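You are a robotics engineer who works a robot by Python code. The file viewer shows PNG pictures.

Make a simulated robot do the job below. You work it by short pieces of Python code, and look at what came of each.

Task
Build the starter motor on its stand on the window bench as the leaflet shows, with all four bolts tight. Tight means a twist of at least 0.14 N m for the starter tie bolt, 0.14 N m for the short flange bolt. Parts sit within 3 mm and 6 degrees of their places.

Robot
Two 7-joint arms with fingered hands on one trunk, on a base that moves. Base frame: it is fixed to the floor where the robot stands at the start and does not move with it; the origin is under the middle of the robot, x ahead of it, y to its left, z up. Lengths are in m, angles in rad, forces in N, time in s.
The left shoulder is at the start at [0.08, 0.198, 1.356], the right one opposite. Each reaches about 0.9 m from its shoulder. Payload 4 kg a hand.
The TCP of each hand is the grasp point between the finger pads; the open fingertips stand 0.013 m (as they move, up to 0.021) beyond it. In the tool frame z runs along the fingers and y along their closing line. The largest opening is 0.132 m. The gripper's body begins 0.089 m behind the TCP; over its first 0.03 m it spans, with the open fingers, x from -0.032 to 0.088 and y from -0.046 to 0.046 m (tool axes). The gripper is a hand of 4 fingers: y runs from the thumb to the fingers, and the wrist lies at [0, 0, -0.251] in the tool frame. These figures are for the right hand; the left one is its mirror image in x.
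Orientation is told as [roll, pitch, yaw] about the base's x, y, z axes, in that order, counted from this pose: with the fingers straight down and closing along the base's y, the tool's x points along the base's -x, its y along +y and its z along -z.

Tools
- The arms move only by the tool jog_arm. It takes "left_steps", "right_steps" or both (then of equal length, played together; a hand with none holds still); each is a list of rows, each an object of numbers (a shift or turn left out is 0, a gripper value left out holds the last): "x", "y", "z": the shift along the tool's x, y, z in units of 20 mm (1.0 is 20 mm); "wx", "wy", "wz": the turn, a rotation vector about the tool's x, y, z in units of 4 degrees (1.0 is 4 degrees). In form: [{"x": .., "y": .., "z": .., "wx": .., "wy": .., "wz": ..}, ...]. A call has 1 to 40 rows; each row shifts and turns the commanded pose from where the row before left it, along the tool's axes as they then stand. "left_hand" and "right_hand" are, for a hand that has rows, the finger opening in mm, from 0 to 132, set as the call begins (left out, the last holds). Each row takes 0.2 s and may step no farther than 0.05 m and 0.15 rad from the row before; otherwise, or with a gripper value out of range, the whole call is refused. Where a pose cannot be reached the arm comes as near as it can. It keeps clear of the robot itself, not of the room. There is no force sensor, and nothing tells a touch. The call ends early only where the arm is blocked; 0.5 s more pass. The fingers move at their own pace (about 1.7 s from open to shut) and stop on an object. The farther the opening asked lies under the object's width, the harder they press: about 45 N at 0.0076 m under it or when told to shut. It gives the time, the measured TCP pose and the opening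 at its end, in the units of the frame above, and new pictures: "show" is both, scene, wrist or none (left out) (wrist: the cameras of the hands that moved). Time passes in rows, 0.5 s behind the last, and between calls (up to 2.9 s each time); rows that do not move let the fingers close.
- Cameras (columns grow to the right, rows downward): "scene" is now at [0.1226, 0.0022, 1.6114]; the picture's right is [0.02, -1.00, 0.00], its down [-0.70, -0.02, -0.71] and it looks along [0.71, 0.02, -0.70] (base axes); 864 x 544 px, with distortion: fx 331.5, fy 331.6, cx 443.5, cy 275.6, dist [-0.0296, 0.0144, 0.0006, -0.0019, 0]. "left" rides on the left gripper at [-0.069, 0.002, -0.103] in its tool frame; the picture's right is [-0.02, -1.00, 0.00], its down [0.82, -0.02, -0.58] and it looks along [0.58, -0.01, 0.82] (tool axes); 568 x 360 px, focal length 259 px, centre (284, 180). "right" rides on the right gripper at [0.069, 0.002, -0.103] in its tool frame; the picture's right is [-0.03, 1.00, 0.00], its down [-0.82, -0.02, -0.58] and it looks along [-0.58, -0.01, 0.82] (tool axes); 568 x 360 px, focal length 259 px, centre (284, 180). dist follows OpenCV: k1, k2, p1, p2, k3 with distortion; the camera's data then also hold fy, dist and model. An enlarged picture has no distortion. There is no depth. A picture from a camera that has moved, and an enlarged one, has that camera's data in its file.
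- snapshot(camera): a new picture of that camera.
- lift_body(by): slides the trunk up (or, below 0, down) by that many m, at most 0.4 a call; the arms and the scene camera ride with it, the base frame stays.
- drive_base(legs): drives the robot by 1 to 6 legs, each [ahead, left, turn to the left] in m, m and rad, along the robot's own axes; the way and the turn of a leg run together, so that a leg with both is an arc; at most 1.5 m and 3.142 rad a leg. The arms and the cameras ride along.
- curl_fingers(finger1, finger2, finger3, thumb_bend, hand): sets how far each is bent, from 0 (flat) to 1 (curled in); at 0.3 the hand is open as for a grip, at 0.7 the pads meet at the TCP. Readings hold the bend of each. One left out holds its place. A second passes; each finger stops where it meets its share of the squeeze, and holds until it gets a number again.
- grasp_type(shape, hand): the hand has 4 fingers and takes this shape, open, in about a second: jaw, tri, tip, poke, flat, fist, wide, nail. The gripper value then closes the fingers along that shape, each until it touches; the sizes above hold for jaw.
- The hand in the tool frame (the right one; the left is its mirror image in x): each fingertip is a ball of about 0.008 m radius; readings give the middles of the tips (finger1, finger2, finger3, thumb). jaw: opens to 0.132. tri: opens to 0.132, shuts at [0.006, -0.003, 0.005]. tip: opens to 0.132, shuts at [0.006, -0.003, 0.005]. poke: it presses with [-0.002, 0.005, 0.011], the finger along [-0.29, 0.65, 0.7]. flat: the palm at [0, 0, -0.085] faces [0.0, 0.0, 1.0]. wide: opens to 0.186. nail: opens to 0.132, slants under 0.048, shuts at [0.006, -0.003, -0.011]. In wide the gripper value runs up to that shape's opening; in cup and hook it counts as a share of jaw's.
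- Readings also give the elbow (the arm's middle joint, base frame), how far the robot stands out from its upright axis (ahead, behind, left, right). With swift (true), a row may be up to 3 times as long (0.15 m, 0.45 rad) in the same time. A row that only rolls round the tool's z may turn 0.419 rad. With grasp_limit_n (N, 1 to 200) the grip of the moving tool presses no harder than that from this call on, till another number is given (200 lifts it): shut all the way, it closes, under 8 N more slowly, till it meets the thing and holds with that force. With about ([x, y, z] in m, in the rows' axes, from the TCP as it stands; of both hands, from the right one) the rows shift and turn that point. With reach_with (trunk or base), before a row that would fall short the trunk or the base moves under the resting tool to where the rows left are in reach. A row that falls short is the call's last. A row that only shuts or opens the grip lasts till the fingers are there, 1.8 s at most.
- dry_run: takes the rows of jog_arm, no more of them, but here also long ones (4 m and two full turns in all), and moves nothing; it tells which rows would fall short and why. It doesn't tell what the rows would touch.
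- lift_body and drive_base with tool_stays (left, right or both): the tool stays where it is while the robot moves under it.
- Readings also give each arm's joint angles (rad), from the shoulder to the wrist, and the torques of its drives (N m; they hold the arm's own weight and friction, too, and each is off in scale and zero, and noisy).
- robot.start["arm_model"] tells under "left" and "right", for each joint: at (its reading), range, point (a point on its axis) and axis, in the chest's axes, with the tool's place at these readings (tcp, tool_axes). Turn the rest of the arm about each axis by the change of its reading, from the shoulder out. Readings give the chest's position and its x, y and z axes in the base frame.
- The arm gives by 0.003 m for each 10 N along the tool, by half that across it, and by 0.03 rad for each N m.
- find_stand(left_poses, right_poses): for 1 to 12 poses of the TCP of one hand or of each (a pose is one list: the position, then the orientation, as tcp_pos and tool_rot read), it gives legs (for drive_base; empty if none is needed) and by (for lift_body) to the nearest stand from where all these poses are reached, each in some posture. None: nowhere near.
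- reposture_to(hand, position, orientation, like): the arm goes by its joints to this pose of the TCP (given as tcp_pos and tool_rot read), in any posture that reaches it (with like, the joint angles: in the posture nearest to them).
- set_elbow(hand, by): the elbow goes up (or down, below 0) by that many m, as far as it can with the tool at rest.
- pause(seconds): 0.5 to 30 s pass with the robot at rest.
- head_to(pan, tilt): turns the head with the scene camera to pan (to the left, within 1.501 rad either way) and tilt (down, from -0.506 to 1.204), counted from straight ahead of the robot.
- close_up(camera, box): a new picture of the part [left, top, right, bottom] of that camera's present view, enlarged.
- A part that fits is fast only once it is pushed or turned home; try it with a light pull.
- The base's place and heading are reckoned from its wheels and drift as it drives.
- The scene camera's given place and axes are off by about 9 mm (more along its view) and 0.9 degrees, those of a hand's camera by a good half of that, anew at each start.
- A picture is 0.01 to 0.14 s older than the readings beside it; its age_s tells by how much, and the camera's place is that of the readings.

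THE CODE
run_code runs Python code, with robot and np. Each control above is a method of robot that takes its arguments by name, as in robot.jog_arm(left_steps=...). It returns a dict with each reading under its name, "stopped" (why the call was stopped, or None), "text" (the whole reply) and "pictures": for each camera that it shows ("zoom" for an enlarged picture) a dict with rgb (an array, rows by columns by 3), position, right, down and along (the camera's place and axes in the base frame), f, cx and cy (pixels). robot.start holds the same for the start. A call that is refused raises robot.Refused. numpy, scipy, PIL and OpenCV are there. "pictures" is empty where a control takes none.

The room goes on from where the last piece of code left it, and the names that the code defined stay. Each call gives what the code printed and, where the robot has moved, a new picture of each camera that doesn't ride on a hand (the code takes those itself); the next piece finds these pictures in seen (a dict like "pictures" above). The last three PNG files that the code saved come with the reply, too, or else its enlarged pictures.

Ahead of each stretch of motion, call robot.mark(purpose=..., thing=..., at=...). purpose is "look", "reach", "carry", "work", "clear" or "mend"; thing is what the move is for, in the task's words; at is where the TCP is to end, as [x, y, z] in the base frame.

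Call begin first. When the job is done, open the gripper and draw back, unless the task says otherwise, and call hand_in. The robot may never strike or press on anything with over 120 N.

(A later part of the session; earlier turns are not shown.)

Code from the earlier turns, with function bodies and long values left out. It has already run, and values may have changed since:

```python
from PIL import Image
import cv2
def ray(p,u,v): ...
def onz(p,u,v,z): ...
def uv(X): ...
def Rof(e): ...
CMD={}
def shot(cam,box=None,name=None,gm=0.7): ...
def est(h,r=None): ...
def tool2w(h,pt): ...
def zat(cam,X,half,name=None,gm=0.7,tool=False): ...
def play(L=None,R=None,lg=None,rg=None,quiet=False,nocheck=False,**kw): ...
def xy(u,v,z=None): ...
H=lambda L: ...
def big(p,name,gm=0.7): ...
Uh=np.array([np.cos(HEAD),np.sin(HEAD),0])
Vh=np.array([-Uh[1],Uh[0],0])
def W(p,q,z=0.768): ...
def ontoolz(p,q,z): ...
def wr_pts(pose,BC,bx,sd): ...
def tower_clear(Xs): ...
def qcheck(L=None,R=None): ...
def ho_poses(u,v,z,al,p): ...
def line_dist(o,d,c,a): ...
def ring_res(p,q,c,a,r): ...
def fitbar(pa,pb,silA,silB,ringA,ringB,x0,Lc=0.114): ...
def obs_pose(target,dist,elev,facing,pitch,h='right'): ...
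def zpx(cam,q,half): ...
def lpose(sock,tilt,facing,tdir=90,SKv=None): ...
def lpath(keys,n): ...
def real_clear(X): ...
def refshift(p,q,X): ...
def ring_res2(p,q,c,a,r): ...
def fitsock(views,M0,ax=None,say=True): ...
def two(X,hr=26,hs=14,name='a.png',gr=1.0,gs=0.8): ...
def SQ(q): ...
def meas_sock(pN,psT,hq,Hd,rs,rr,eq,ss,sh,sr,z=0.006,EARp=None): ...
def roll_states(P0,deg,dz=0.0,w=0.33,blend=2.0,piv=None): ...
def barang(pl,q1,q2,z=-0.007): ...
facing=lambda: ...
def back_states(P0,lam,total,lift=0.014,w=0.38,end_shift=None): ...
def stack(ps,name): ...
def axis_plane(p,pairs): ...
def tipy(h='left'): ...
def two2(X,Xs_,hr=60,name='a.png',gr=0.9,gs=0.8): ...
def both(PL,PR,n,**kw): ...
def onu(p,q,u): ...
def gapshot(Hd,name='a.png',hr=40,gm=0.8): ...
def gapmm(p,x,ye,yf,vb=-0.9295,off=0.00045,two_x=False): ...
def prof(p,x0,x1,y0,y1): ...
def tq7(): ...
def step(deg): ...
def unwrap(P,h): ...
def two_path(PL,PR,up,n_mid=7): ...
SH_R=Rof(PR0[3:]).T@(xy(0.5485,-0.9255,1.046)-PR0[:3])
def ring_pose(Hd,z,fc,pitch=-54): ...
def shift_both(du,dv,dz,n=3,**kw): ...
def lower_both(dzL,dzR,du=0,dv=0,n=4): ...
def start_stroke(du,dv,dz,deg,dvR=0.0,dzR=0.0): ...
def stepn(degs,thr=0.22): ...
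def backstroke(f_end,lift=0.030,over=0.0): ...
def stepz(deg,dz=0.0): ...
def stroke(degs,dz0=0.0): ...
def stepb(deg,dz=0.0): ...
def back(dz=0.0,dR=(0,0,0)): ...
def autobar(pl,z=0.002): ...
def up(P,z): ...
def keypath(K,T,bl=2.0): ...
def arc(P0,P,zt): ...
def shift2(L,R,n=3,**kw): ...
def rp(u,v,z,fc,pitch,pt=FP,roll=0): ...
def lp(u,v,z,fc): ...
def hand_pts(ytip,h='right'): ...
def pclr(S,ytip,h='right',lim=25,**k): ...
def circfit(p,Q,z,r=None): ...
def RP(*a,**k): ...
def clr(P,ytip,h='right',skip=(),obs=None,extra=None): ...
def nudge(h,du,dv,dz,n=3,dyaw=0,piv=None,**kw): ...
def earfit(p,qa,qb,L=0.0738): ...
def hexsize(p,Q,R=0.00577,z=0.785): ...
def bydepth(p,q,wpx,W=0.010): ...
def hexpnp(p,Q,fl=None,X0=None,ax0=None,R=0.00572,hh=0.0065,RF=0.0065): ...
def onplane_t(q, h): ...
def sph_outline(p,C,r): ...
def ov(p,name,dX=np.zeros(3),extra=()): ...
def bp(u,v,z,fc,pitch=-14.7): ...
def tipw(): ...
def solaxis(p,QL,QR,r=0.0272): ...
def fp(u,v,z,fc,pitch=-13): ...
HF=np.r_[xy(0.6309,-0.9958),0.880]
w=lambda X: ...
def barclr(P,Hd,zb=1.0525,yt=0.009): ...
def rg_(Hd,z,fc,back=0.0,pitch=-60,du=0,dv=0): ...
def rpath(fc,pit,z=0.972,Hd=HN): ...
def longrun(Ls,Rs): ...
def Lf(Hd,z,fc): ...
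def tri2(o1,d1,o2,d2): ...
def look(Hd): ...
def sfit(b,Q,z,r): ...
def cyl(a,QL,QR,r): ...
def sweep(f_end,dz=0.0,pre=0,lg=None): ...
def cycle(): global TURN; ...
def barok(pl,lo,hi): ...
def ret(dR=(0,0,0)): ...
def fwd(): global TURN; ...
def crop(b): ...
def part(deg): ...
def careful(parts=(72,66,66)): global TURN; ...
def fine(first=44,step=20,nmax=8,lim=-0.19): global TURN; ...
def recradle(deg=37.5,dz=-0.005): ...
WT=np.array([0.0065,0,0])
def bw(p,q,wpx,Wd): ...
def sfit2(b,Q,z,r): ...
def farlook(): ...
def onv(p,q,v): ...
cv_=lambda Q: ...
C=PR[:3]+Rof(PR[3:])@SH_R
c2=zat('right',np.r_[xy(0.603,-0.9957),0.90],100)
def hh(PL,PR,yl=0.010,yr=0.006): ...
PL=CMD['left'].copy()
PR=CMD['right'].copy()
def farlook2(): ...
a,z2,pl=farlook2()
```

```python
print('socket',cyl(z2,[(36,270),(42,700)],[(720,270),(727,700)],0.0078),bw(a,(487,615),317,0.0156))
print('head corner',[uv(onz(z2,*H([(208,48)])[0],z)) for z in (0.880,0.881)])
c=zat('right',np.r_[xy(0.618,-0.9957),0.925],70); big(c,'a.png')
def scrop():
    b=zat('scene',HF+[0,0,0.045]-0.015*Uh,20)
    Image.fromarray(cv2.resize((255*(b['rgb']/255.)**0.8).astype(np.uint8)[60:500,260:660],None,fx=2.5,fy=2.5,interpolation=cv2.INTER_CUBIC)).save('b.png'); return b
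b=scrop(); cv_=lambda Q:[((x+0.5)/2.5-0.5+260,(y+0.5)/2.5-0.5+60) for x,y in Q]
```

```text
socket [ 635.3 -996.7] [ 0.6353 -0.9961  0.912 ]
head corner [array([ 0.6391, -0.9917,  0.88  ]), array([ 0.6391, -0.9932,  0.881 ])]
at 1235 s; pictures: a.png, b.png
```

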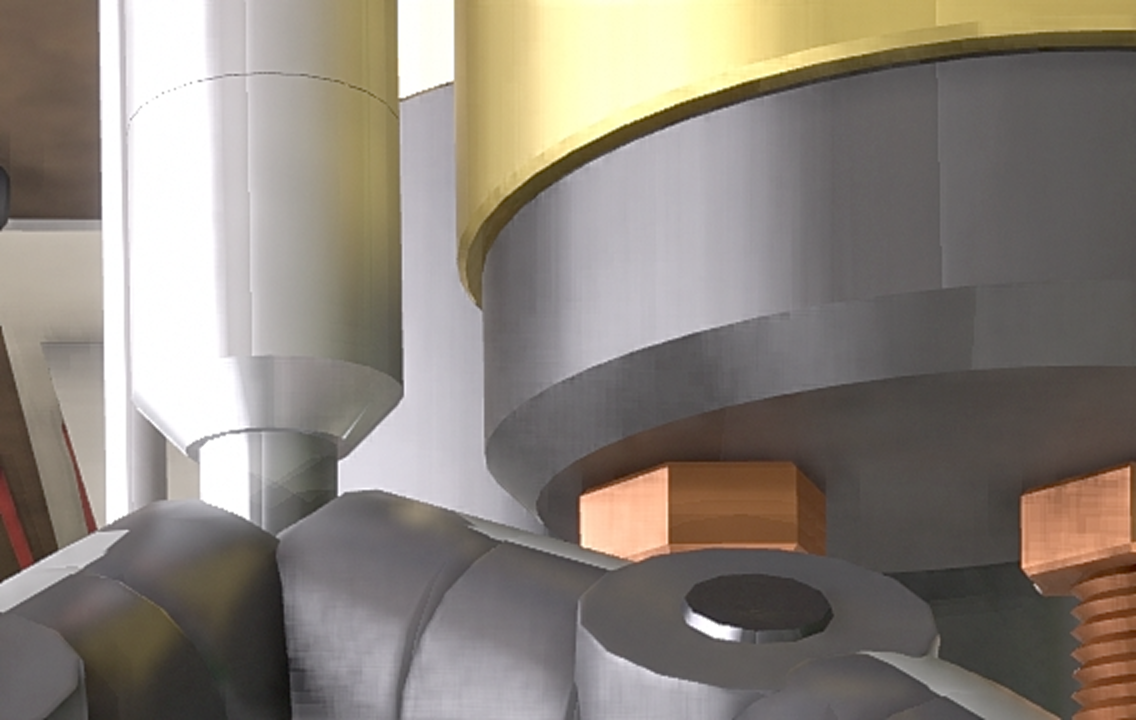

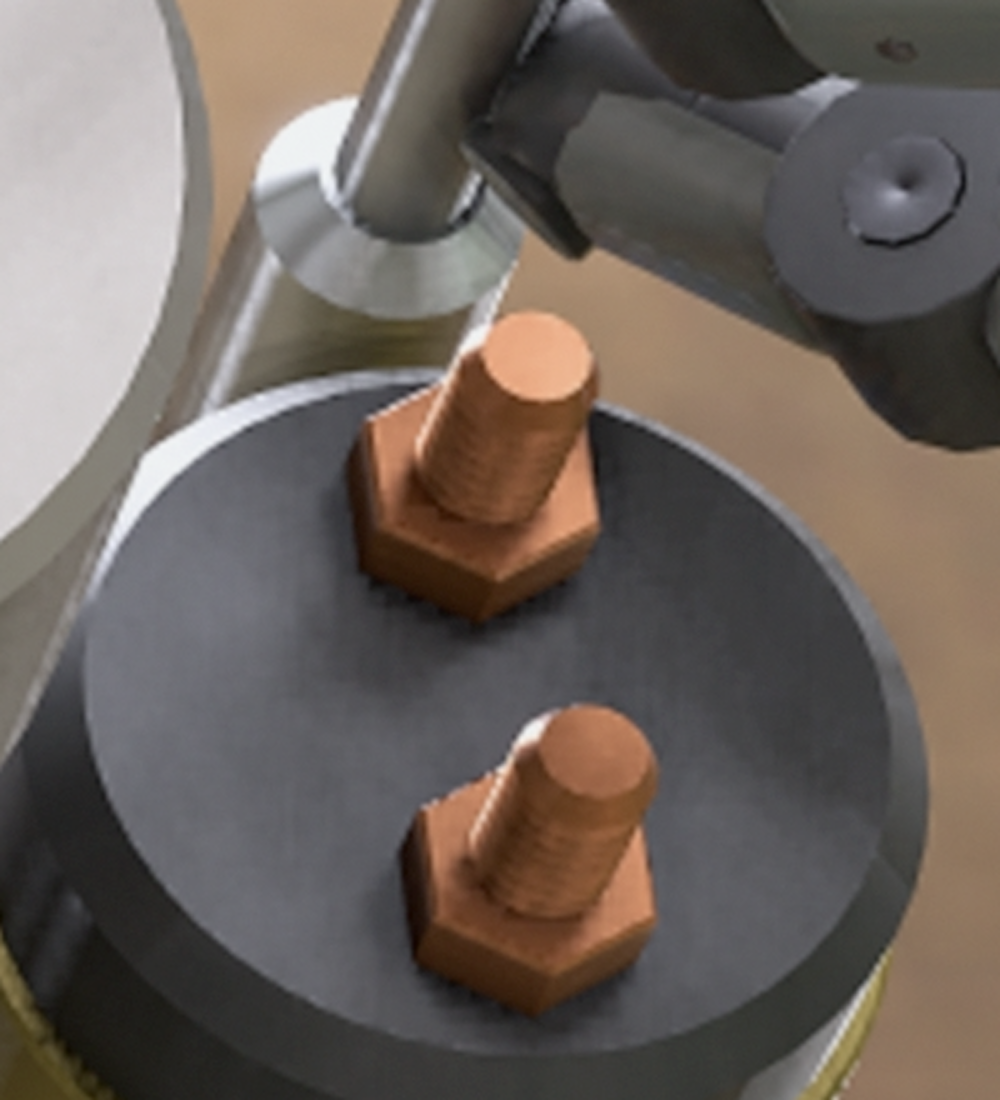

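```python
rim=onv(c,(268,398),-0.995); print('rim',rim,'cap top',onv(c,(1020,367),-0.9951-0.0222))
print('terminal bases',[uv(onz(b,*q,0.937)) for q in cv_([(483,481),(535,873)])])
rq=cv_([(254,190),(268,142),(310,106),(275,255),(330,302),(400,318),(470,303),(512,262)])
for dz in (-0.001,0,0.001): print(sfit2(b,rq,rim[2]+dz,0.0078))
# lean from the scene: shaft's left edge and the socket's left edge
for Q,r_ in (([(338,150),(402,0)],0.004),([(252,190),(205,300)],0.0078)):
    n_=np.cross(*[ray(b,*q)[1] for q in cv_(Q)]); n_/=np.linalg.norm(n_); print('plane normal',uv(n_),'lean deg',np.degrees(np.arcsin(n_[2])))
```

```text
rim [ 0.6352 -0.995   0.9269] cap top [ 0.5998 -1.0173  0.9326]
terminal bases [array([ 0.6103, -0.9941,  0.937 ]), array([ 0.5844, -0.9936,  0.937 ])]
(array([ 636.8, -995. ,  925.9]), np.float64(0.1))
(array([ 636.1, -994.7,  926.9]), np.float64(0.09))
(array([ 635.4, -994.3,  927.9]), np.float64(0.08))
plane normal [-0.4326 -0.9015  0.014 ] lean deg 0.8039796996785776
plane normal [ 0.4314  0.9021 -0.0093] lean deg -0.5324000383417762
at 1235 s; pictures: none, as the robot has not moved
```

```python
robot.mark(purpose='work',thing='socket wrench onto the short flange bolt',at=[float(x) for x in CMD['left'][:3]-[0,0,0.012]])
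nudge('left',1.7,-1.3,-2.5,n=3)
a,z2,pl=farlook2()
```

```text
moved [ 1.4 -0.7 -0.6] off [-0.  -2.7 -1.  -6.2  1.   2.1] [9.0, 8.7, -10.4, -8.8]
top [ 0.6447 -0.9931  1.0708] ring [ 0.6335 -0.994   0.9615] 15.0 [9.0, 8.7, -10.4, -8.8] [4.1, 2.1, -5.5, -5.8]
at 1236 s; pictures: scene, a.png, b.png, c.png
```

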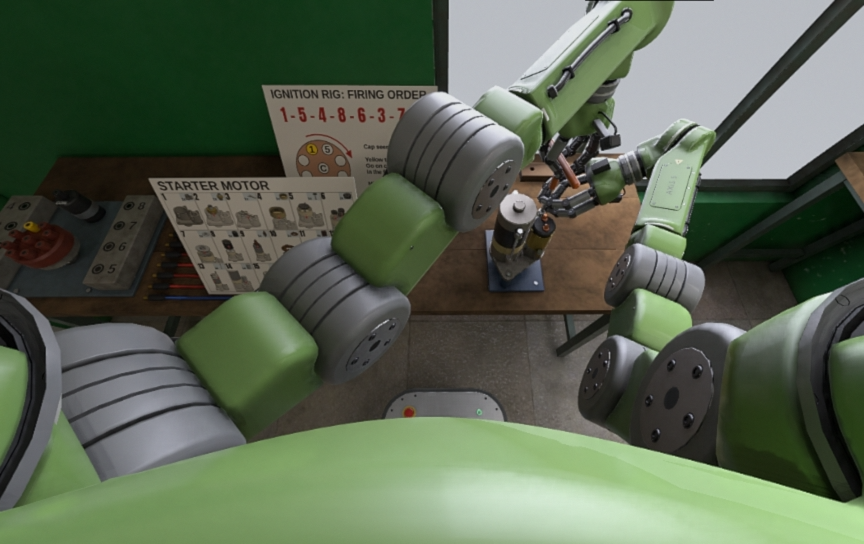

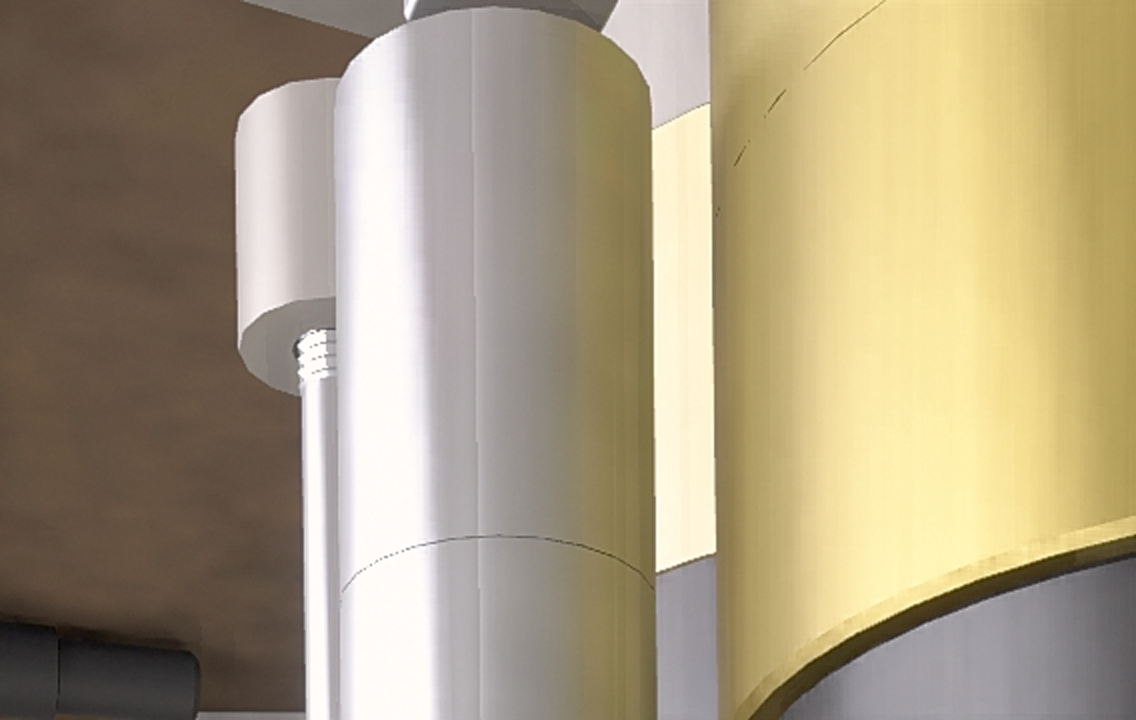

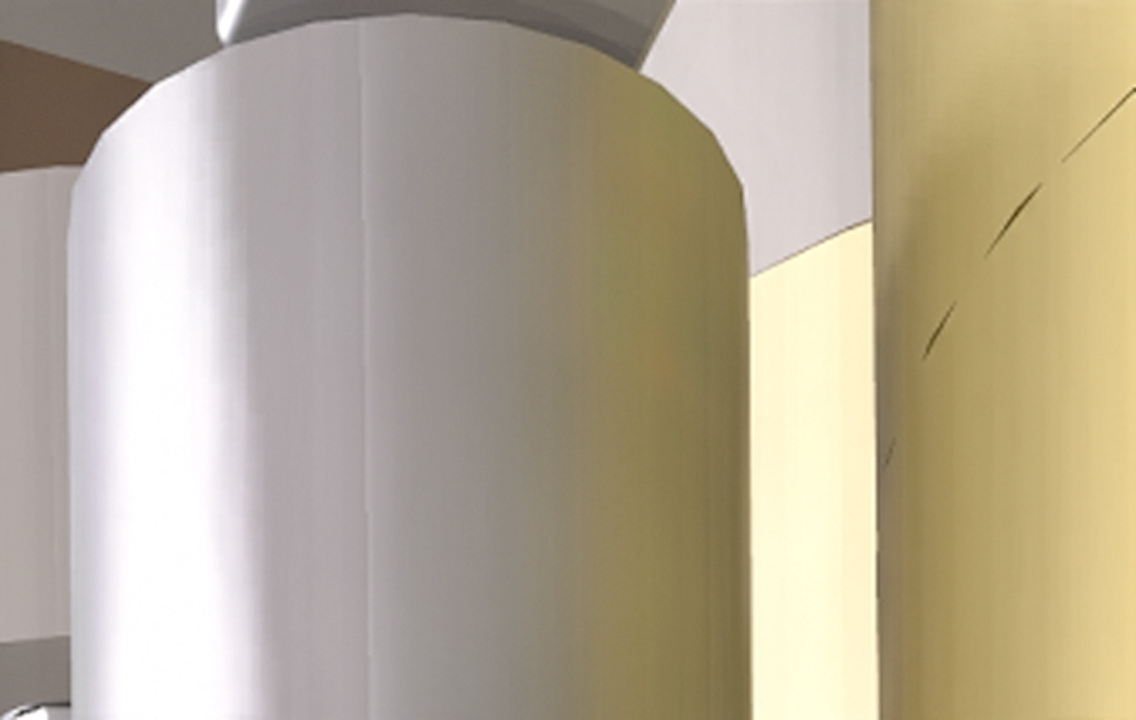

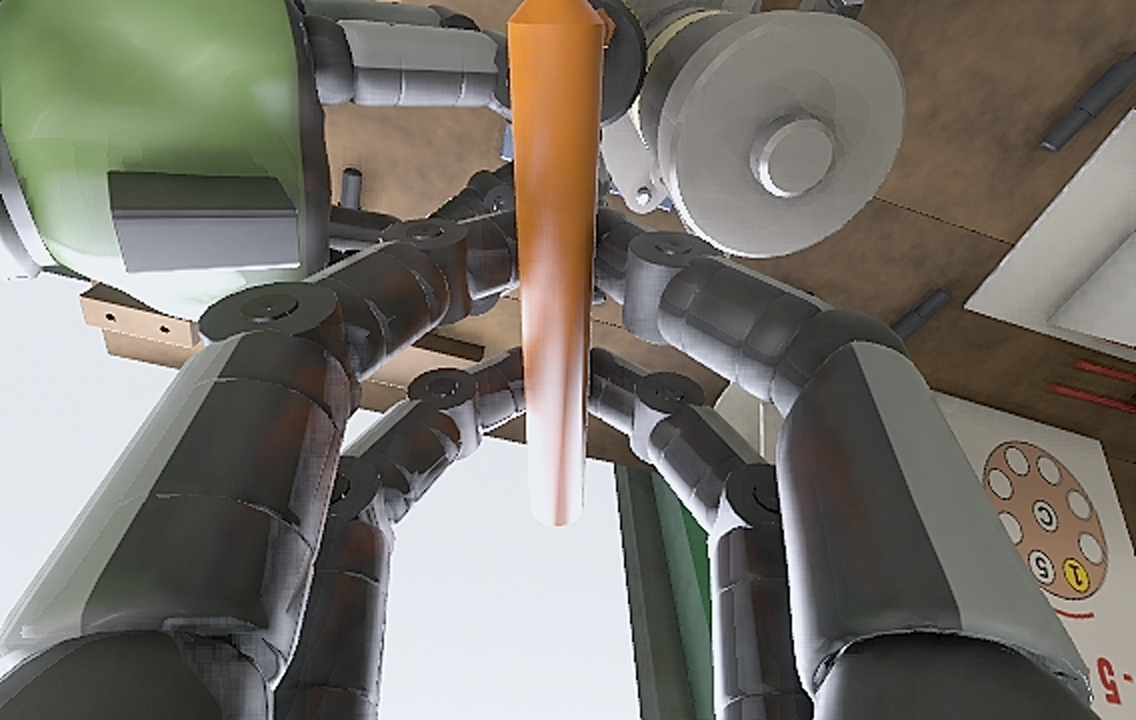

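```python
nudge('left',1.2,-1.0,-4.0,n=3)
a,z2,pl=farlook2()
```

```text
moved [ 2.5 -1.7 -4.7] off [ 1.4 -3.1 -1.7 -7.   1.4  1.9] [9.0, 10.0, -10.4, -10.0]
top [ 0.6472 -0.9948  1.0661] ring [ 0.6337 -0.9941  0.9616] 15.0 [9.0, 10.0, -10.4, -10.0] [4.1, 2.1, -5.5, -5.8]
at 1238 s; pictures: scene, a.png, b.png, c.png
```

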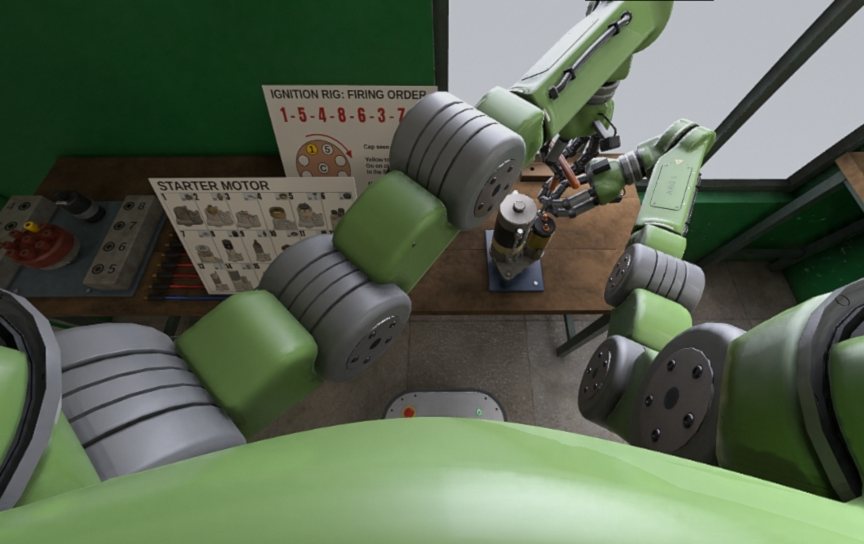

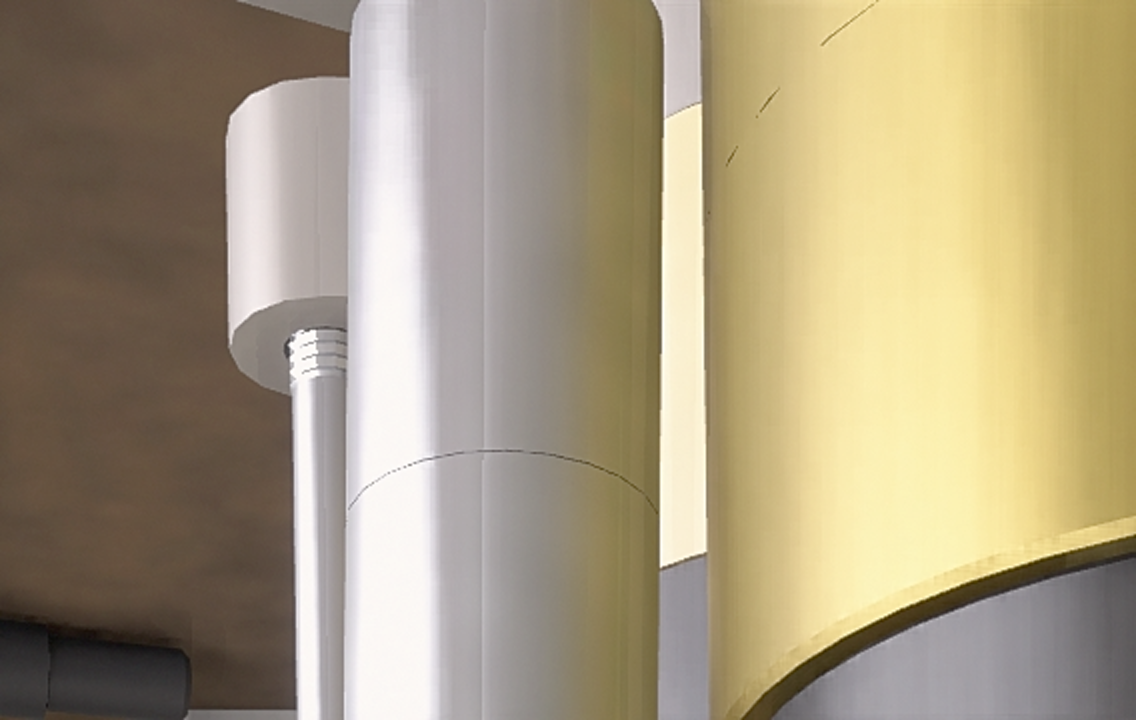

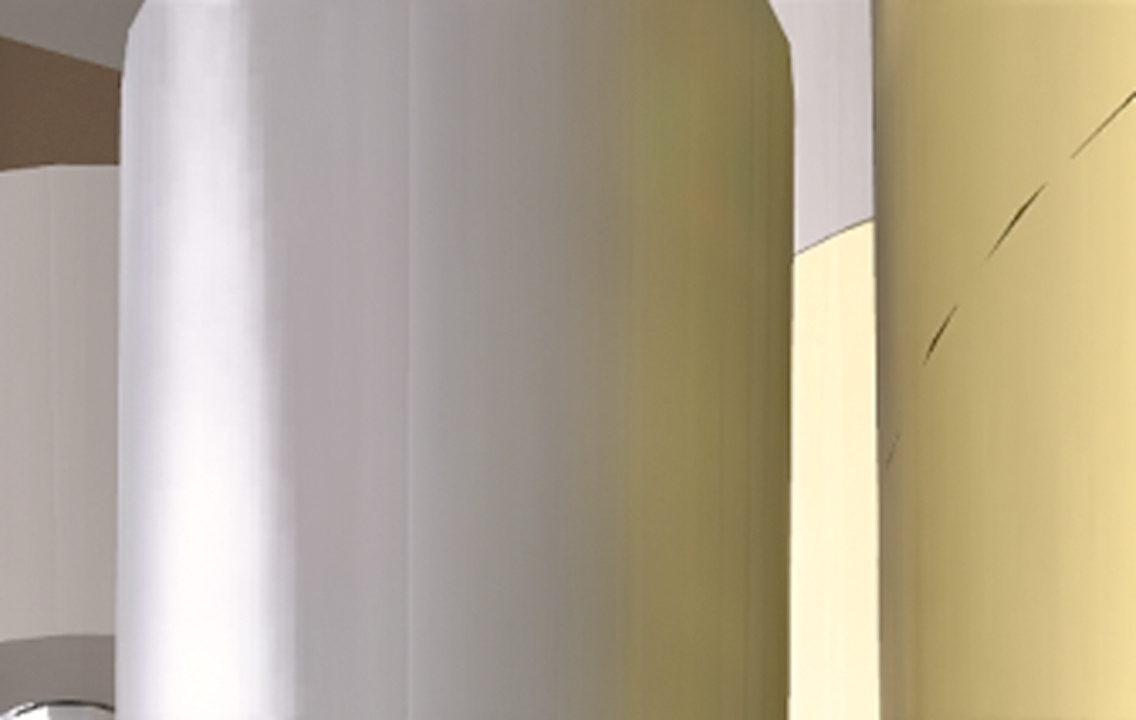

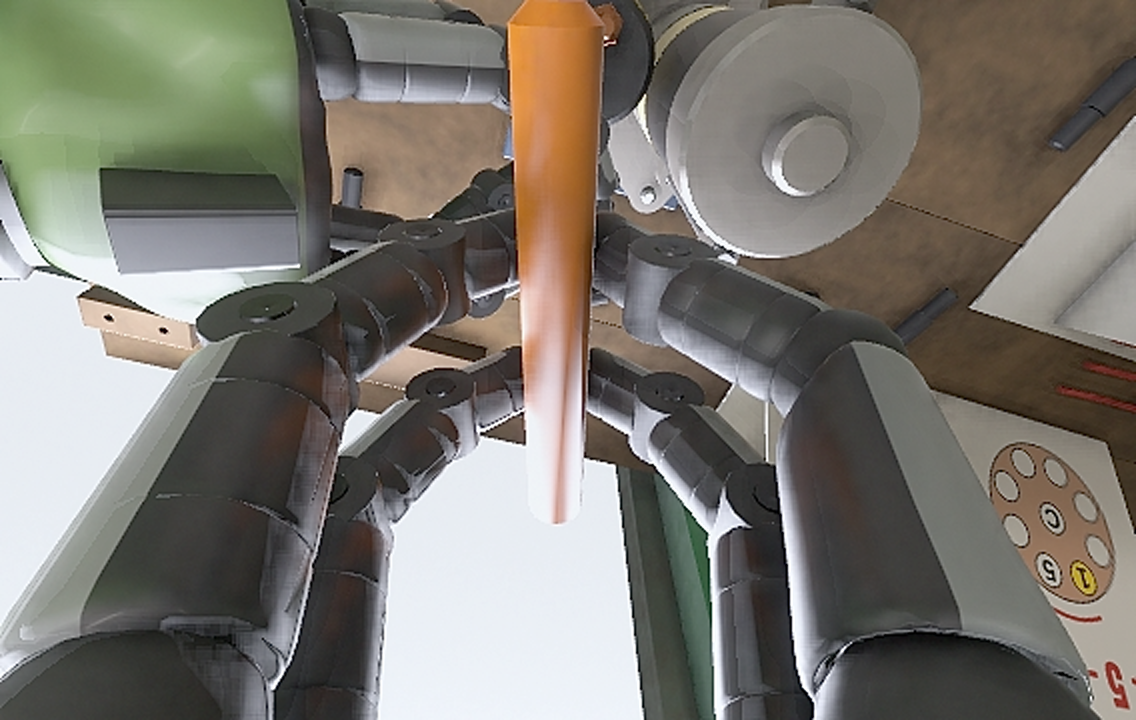

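```python
print('socket',cyl(z2,[(121,110),(118,400)],[(794,110),(791,400)],0.0078),bw(a,(503,522),313,0.0156))
nudge('left',-0.5,0.0,-4.5,n=3)
a,z2,pl=farlook2()
```

```text
socket [ 633.7 -995.2] [ 0.6342 -0.9952  0.9066]
moved [-2.2  0.2 -3.9] off [-0.2 -3.3 -1.1 -7.4  0.8  1.2] [10.1, 10.0, -10.4, -9.6]
top [ 0.645  -0.9946  1.0622] ring [ 0.6336 -0.9942  0.9616] 15.0 [10.1, 10.0, -10.4, -9.6] [4.1, 2.1, -5.5, -5.8]
at 1239 s; pictures: scene, a.png, b.png, c.png
```

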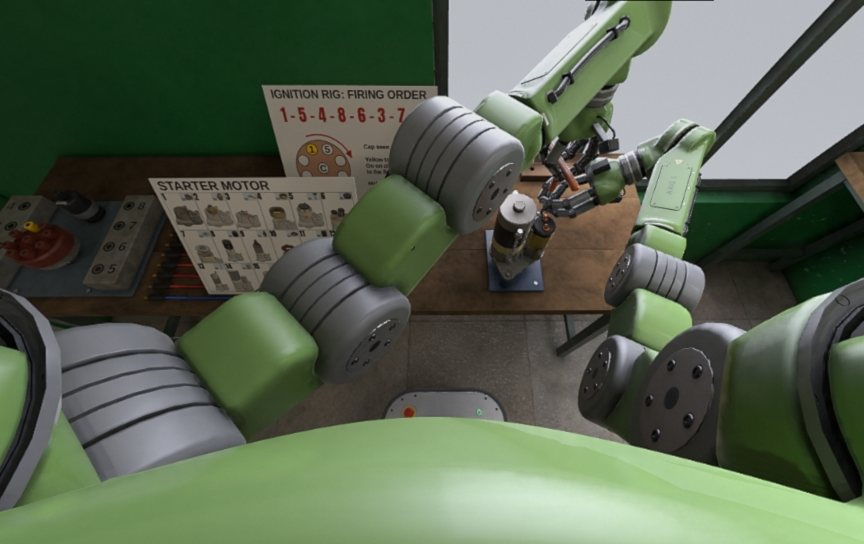

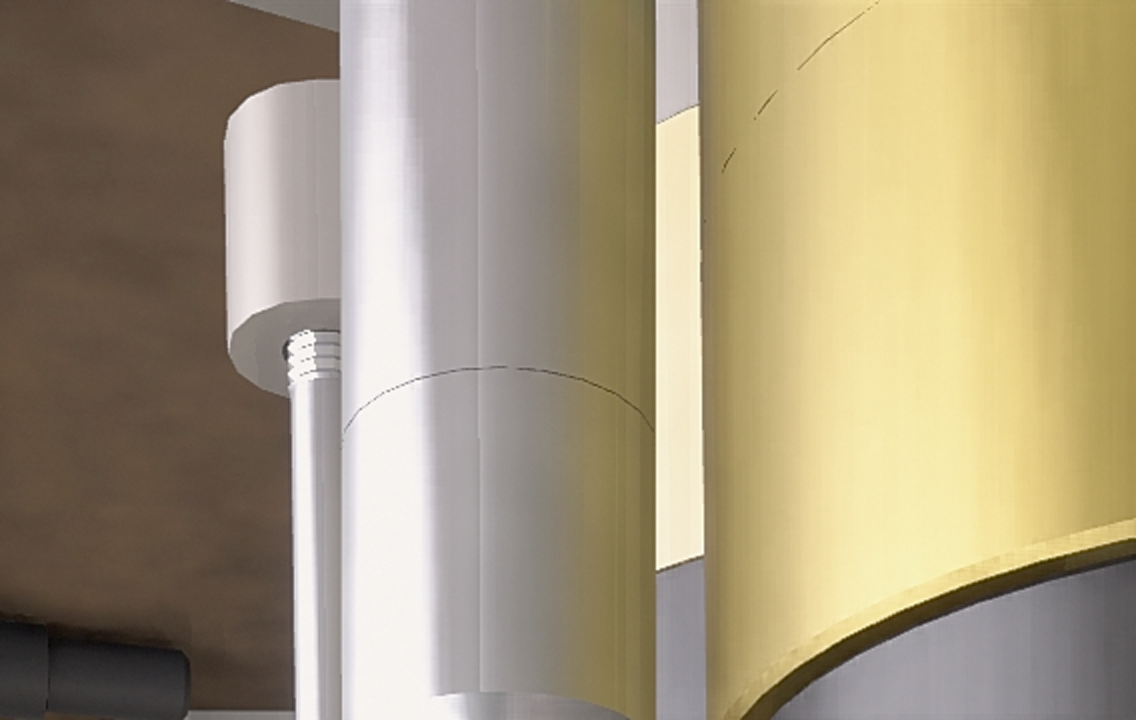

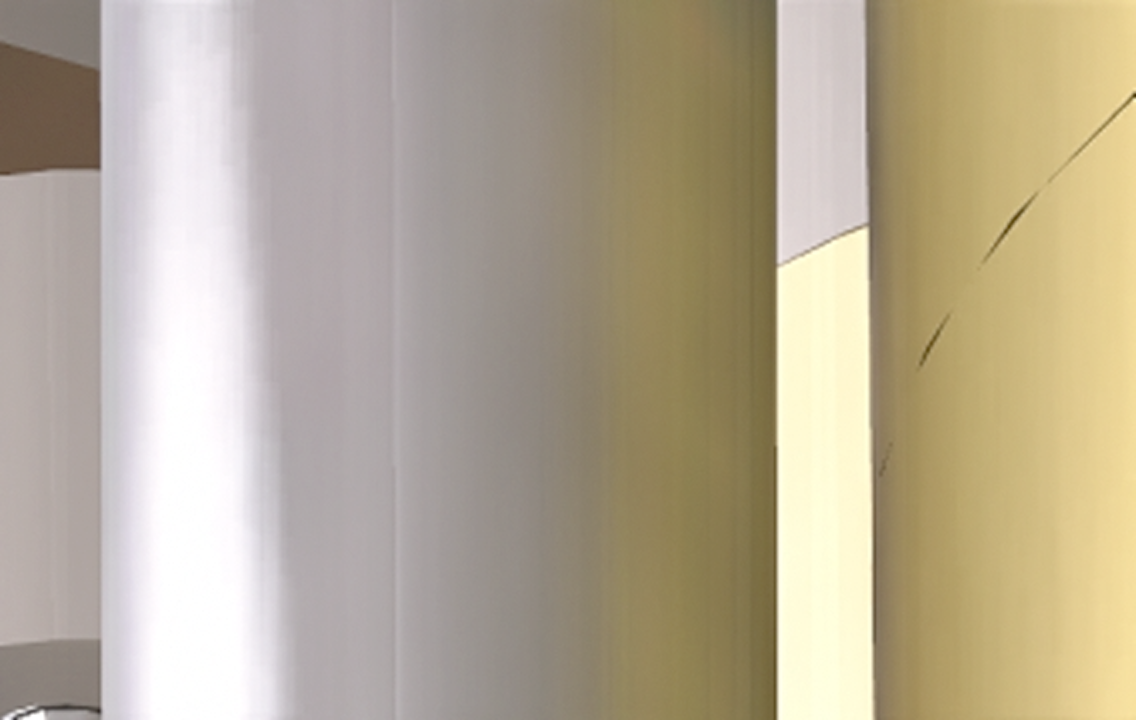

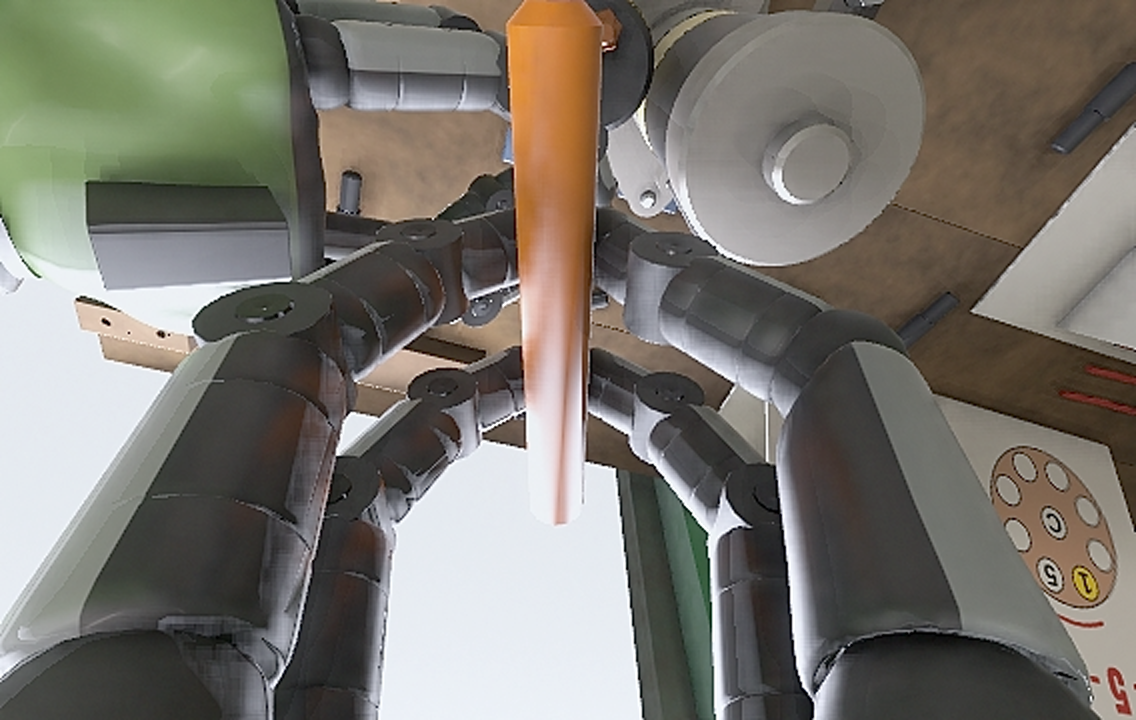

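```python
print(bw(a,(499,442),313,0.0156))
PR=CMD['right'].copy(); C=PR[:3]+Rof(PR[3:])@SH_R; PR[4]=np.radians(-60); PR[:3]=C-Rof(PR[3:])@SH_R-0.0008*Vh-0.0003*Uh+[0,0,-0.001]
PL=CMD['left'].copy(); PL[:3]+=-0.002*Uh+[0,0,-0.004]
f=np.array([0.4,0.85,1,1,1]); g=np.array([0,0.1,0.45,0.85,1])
play(L=CMD['left']+np.outer(f,PL-CMD['left']),R=CMD['right']+np.outer(g,PR-CMD['right']),quiet=True)
a,b,pl=farlook()
```

```text
[ 0.6343 -0.9953  0.9025]
top [ 0.6431 -0.9942  1.058 ] ring [ 0.6339 -0.9952  0.9616] 15.0 [11.3, 11.5, -10.4, -9.5] [5.6, 0.2, -3.5, -4.4]
at 1240 s; pictures: scene, a.png, b.png, c.png
```

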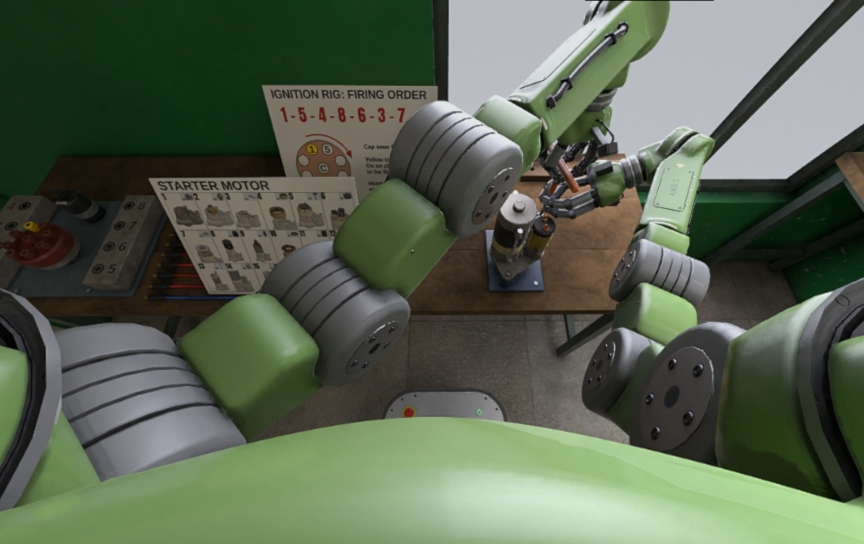

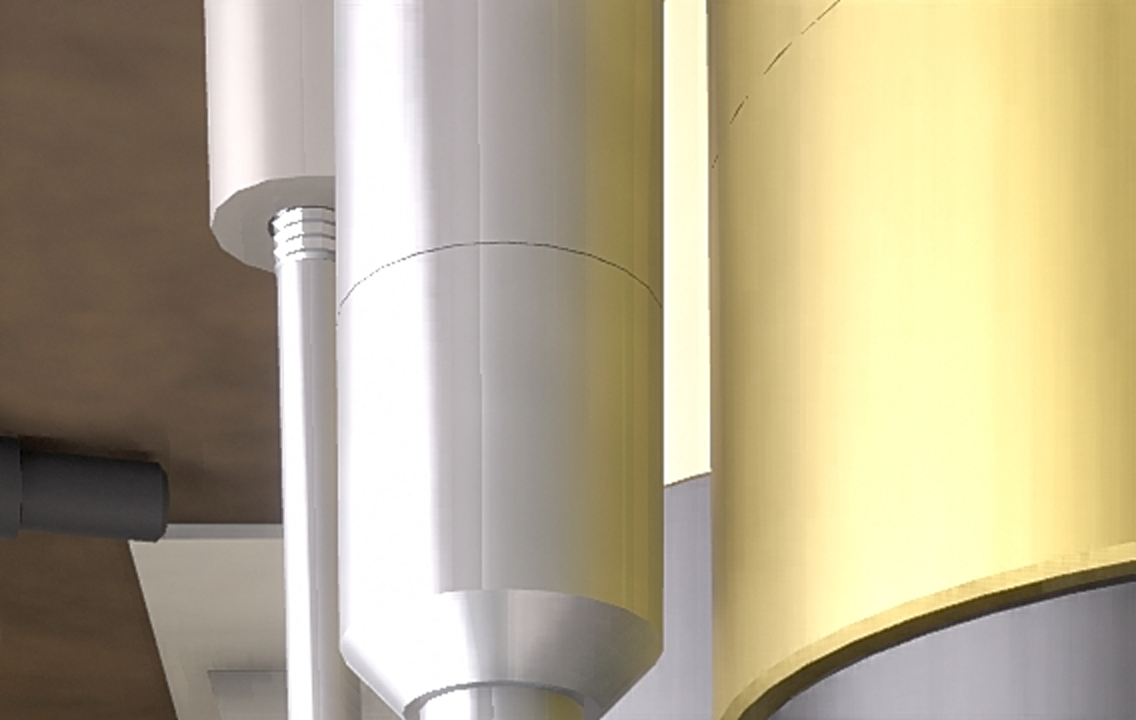

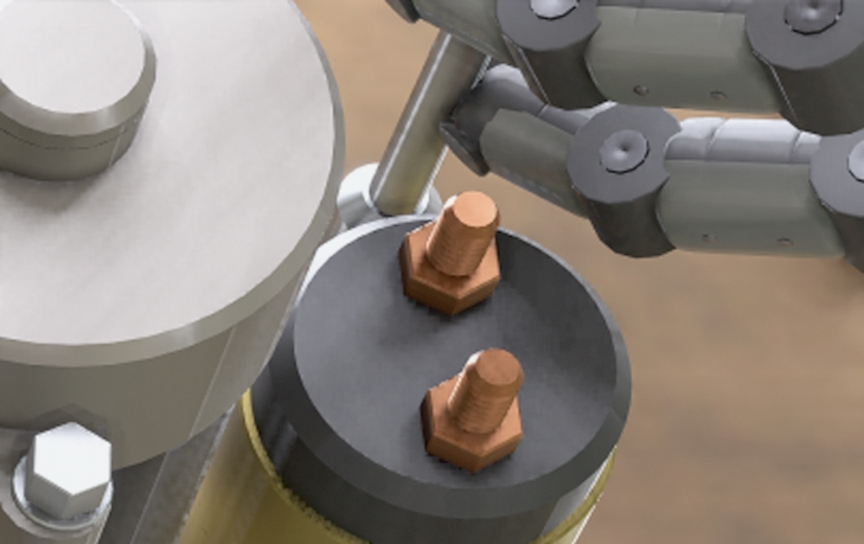

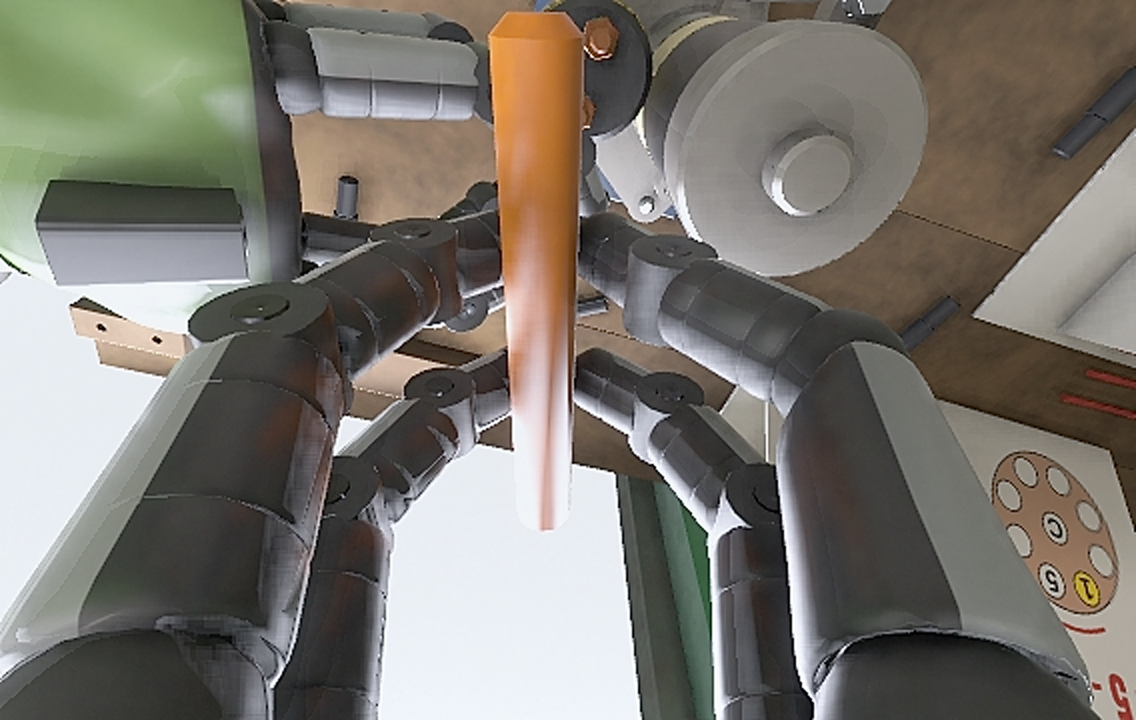

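```python
print(bw(a,(501,312),326,0.0156))
robot.mark(purpose='work',thing='short flange bolt (run down with the wrench)',at=[float(x) for x in CMD['left'][:3]+[0,0,0.007]])
ZM0=0.8738; LOG=[]
pl=sweep(-168,dz=0.007,pre=2,lg=40); TURN=149; big(pl,'a.png')
ok=barok(pl,-43,-26) and tq7()>-0.08 and ret()
print(ok); a=zat('right',HF+[0,0,0.012],60); big(a,'b.png')
```

```text
[ 0.6342 -0.9961  0.8986]
stroke -168.5 [ 0.6371 -0.9952  1.0648] [ 0.6335 -0.9953  0.9613] [27.7, 28.0, -28.5, -28.3] 0.04 bar (np.float64(-33.5), array([-8.2,  0.5]))
  bar -33.5 -4.1
back 35.6 [ 0.6363 -0.9953  1.0643] [ 0.6335 -1.0016  0.9605] [27.3, 28.0, -27.9, -28.3] 0.01
  bar -9.0 5.0
True
at 1247 s; pictures: scene, a.png, c.png, b.png
```

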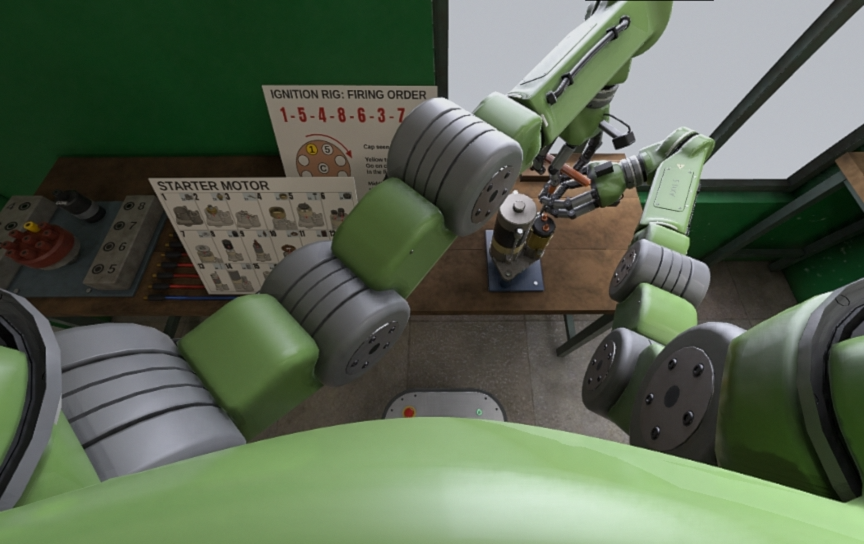

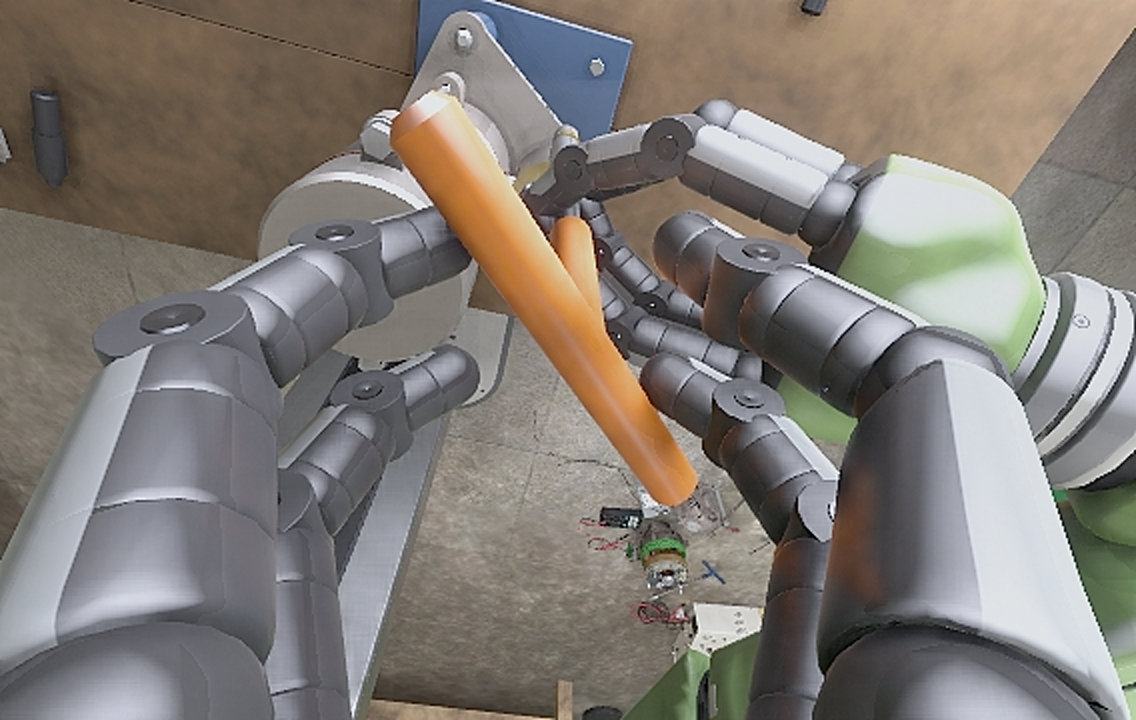

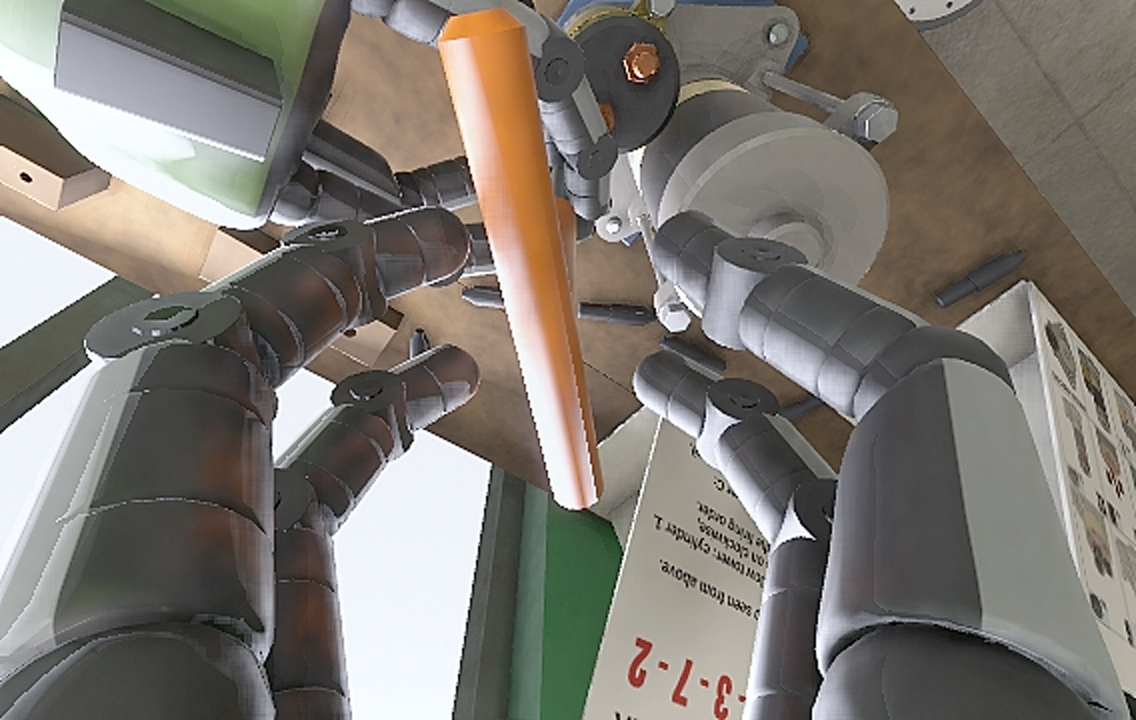

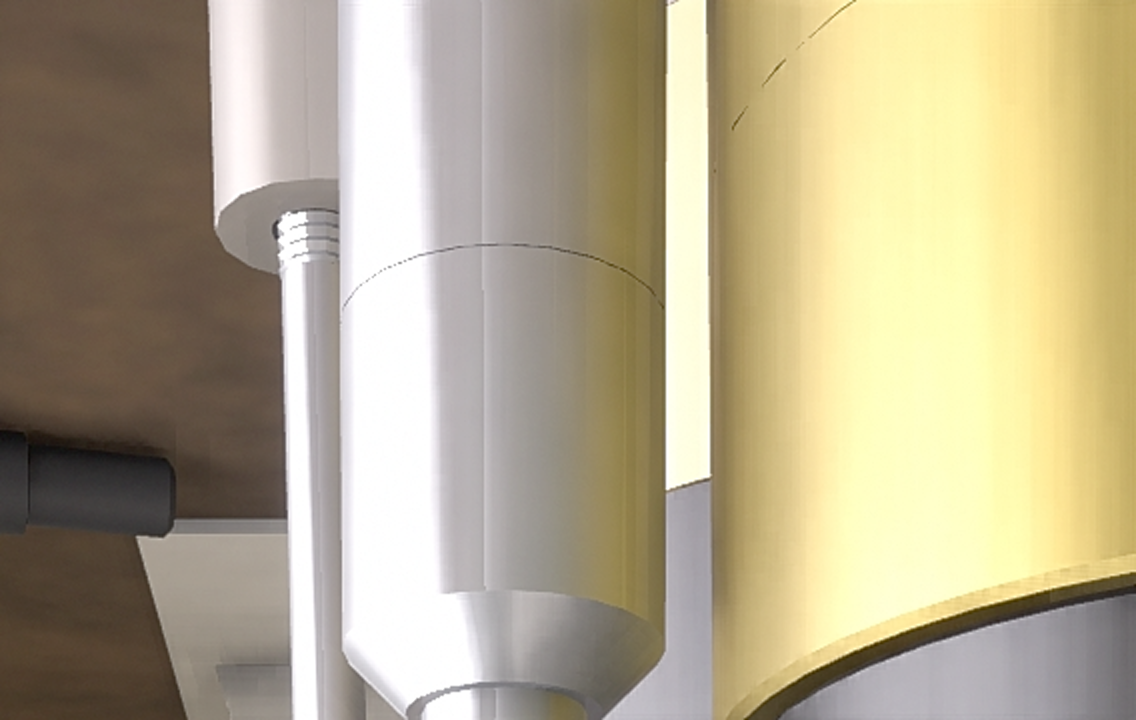

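```python
ok=fwd() and ret() and fwd() and ret() and fwd()
print(ok,TURN); a=zat('right',HF+[0,0,0.012],60); big(a,'b.png')
```

```text
stroke -168.2 [ 0.6361 -0.9965  1.0652] [ 0.6332 -0.9955  0.9607] [26.9, 28.0, -29.2, -28.3] 0.08 bar (np.float64(-33.9), array([-10.4,   3. ]))
  bar -33.9 -3.3
back 35.9 [ 0.6358 -0.9951  1.0657] [ 0.6329 -1.0026  0.9606] [28.2, 28.0, -27.2, -28.3] 0.0
  bar -9.7 8.1
False 329
at 1252 s; pictures: scene, a.png, c.png, b.png
```

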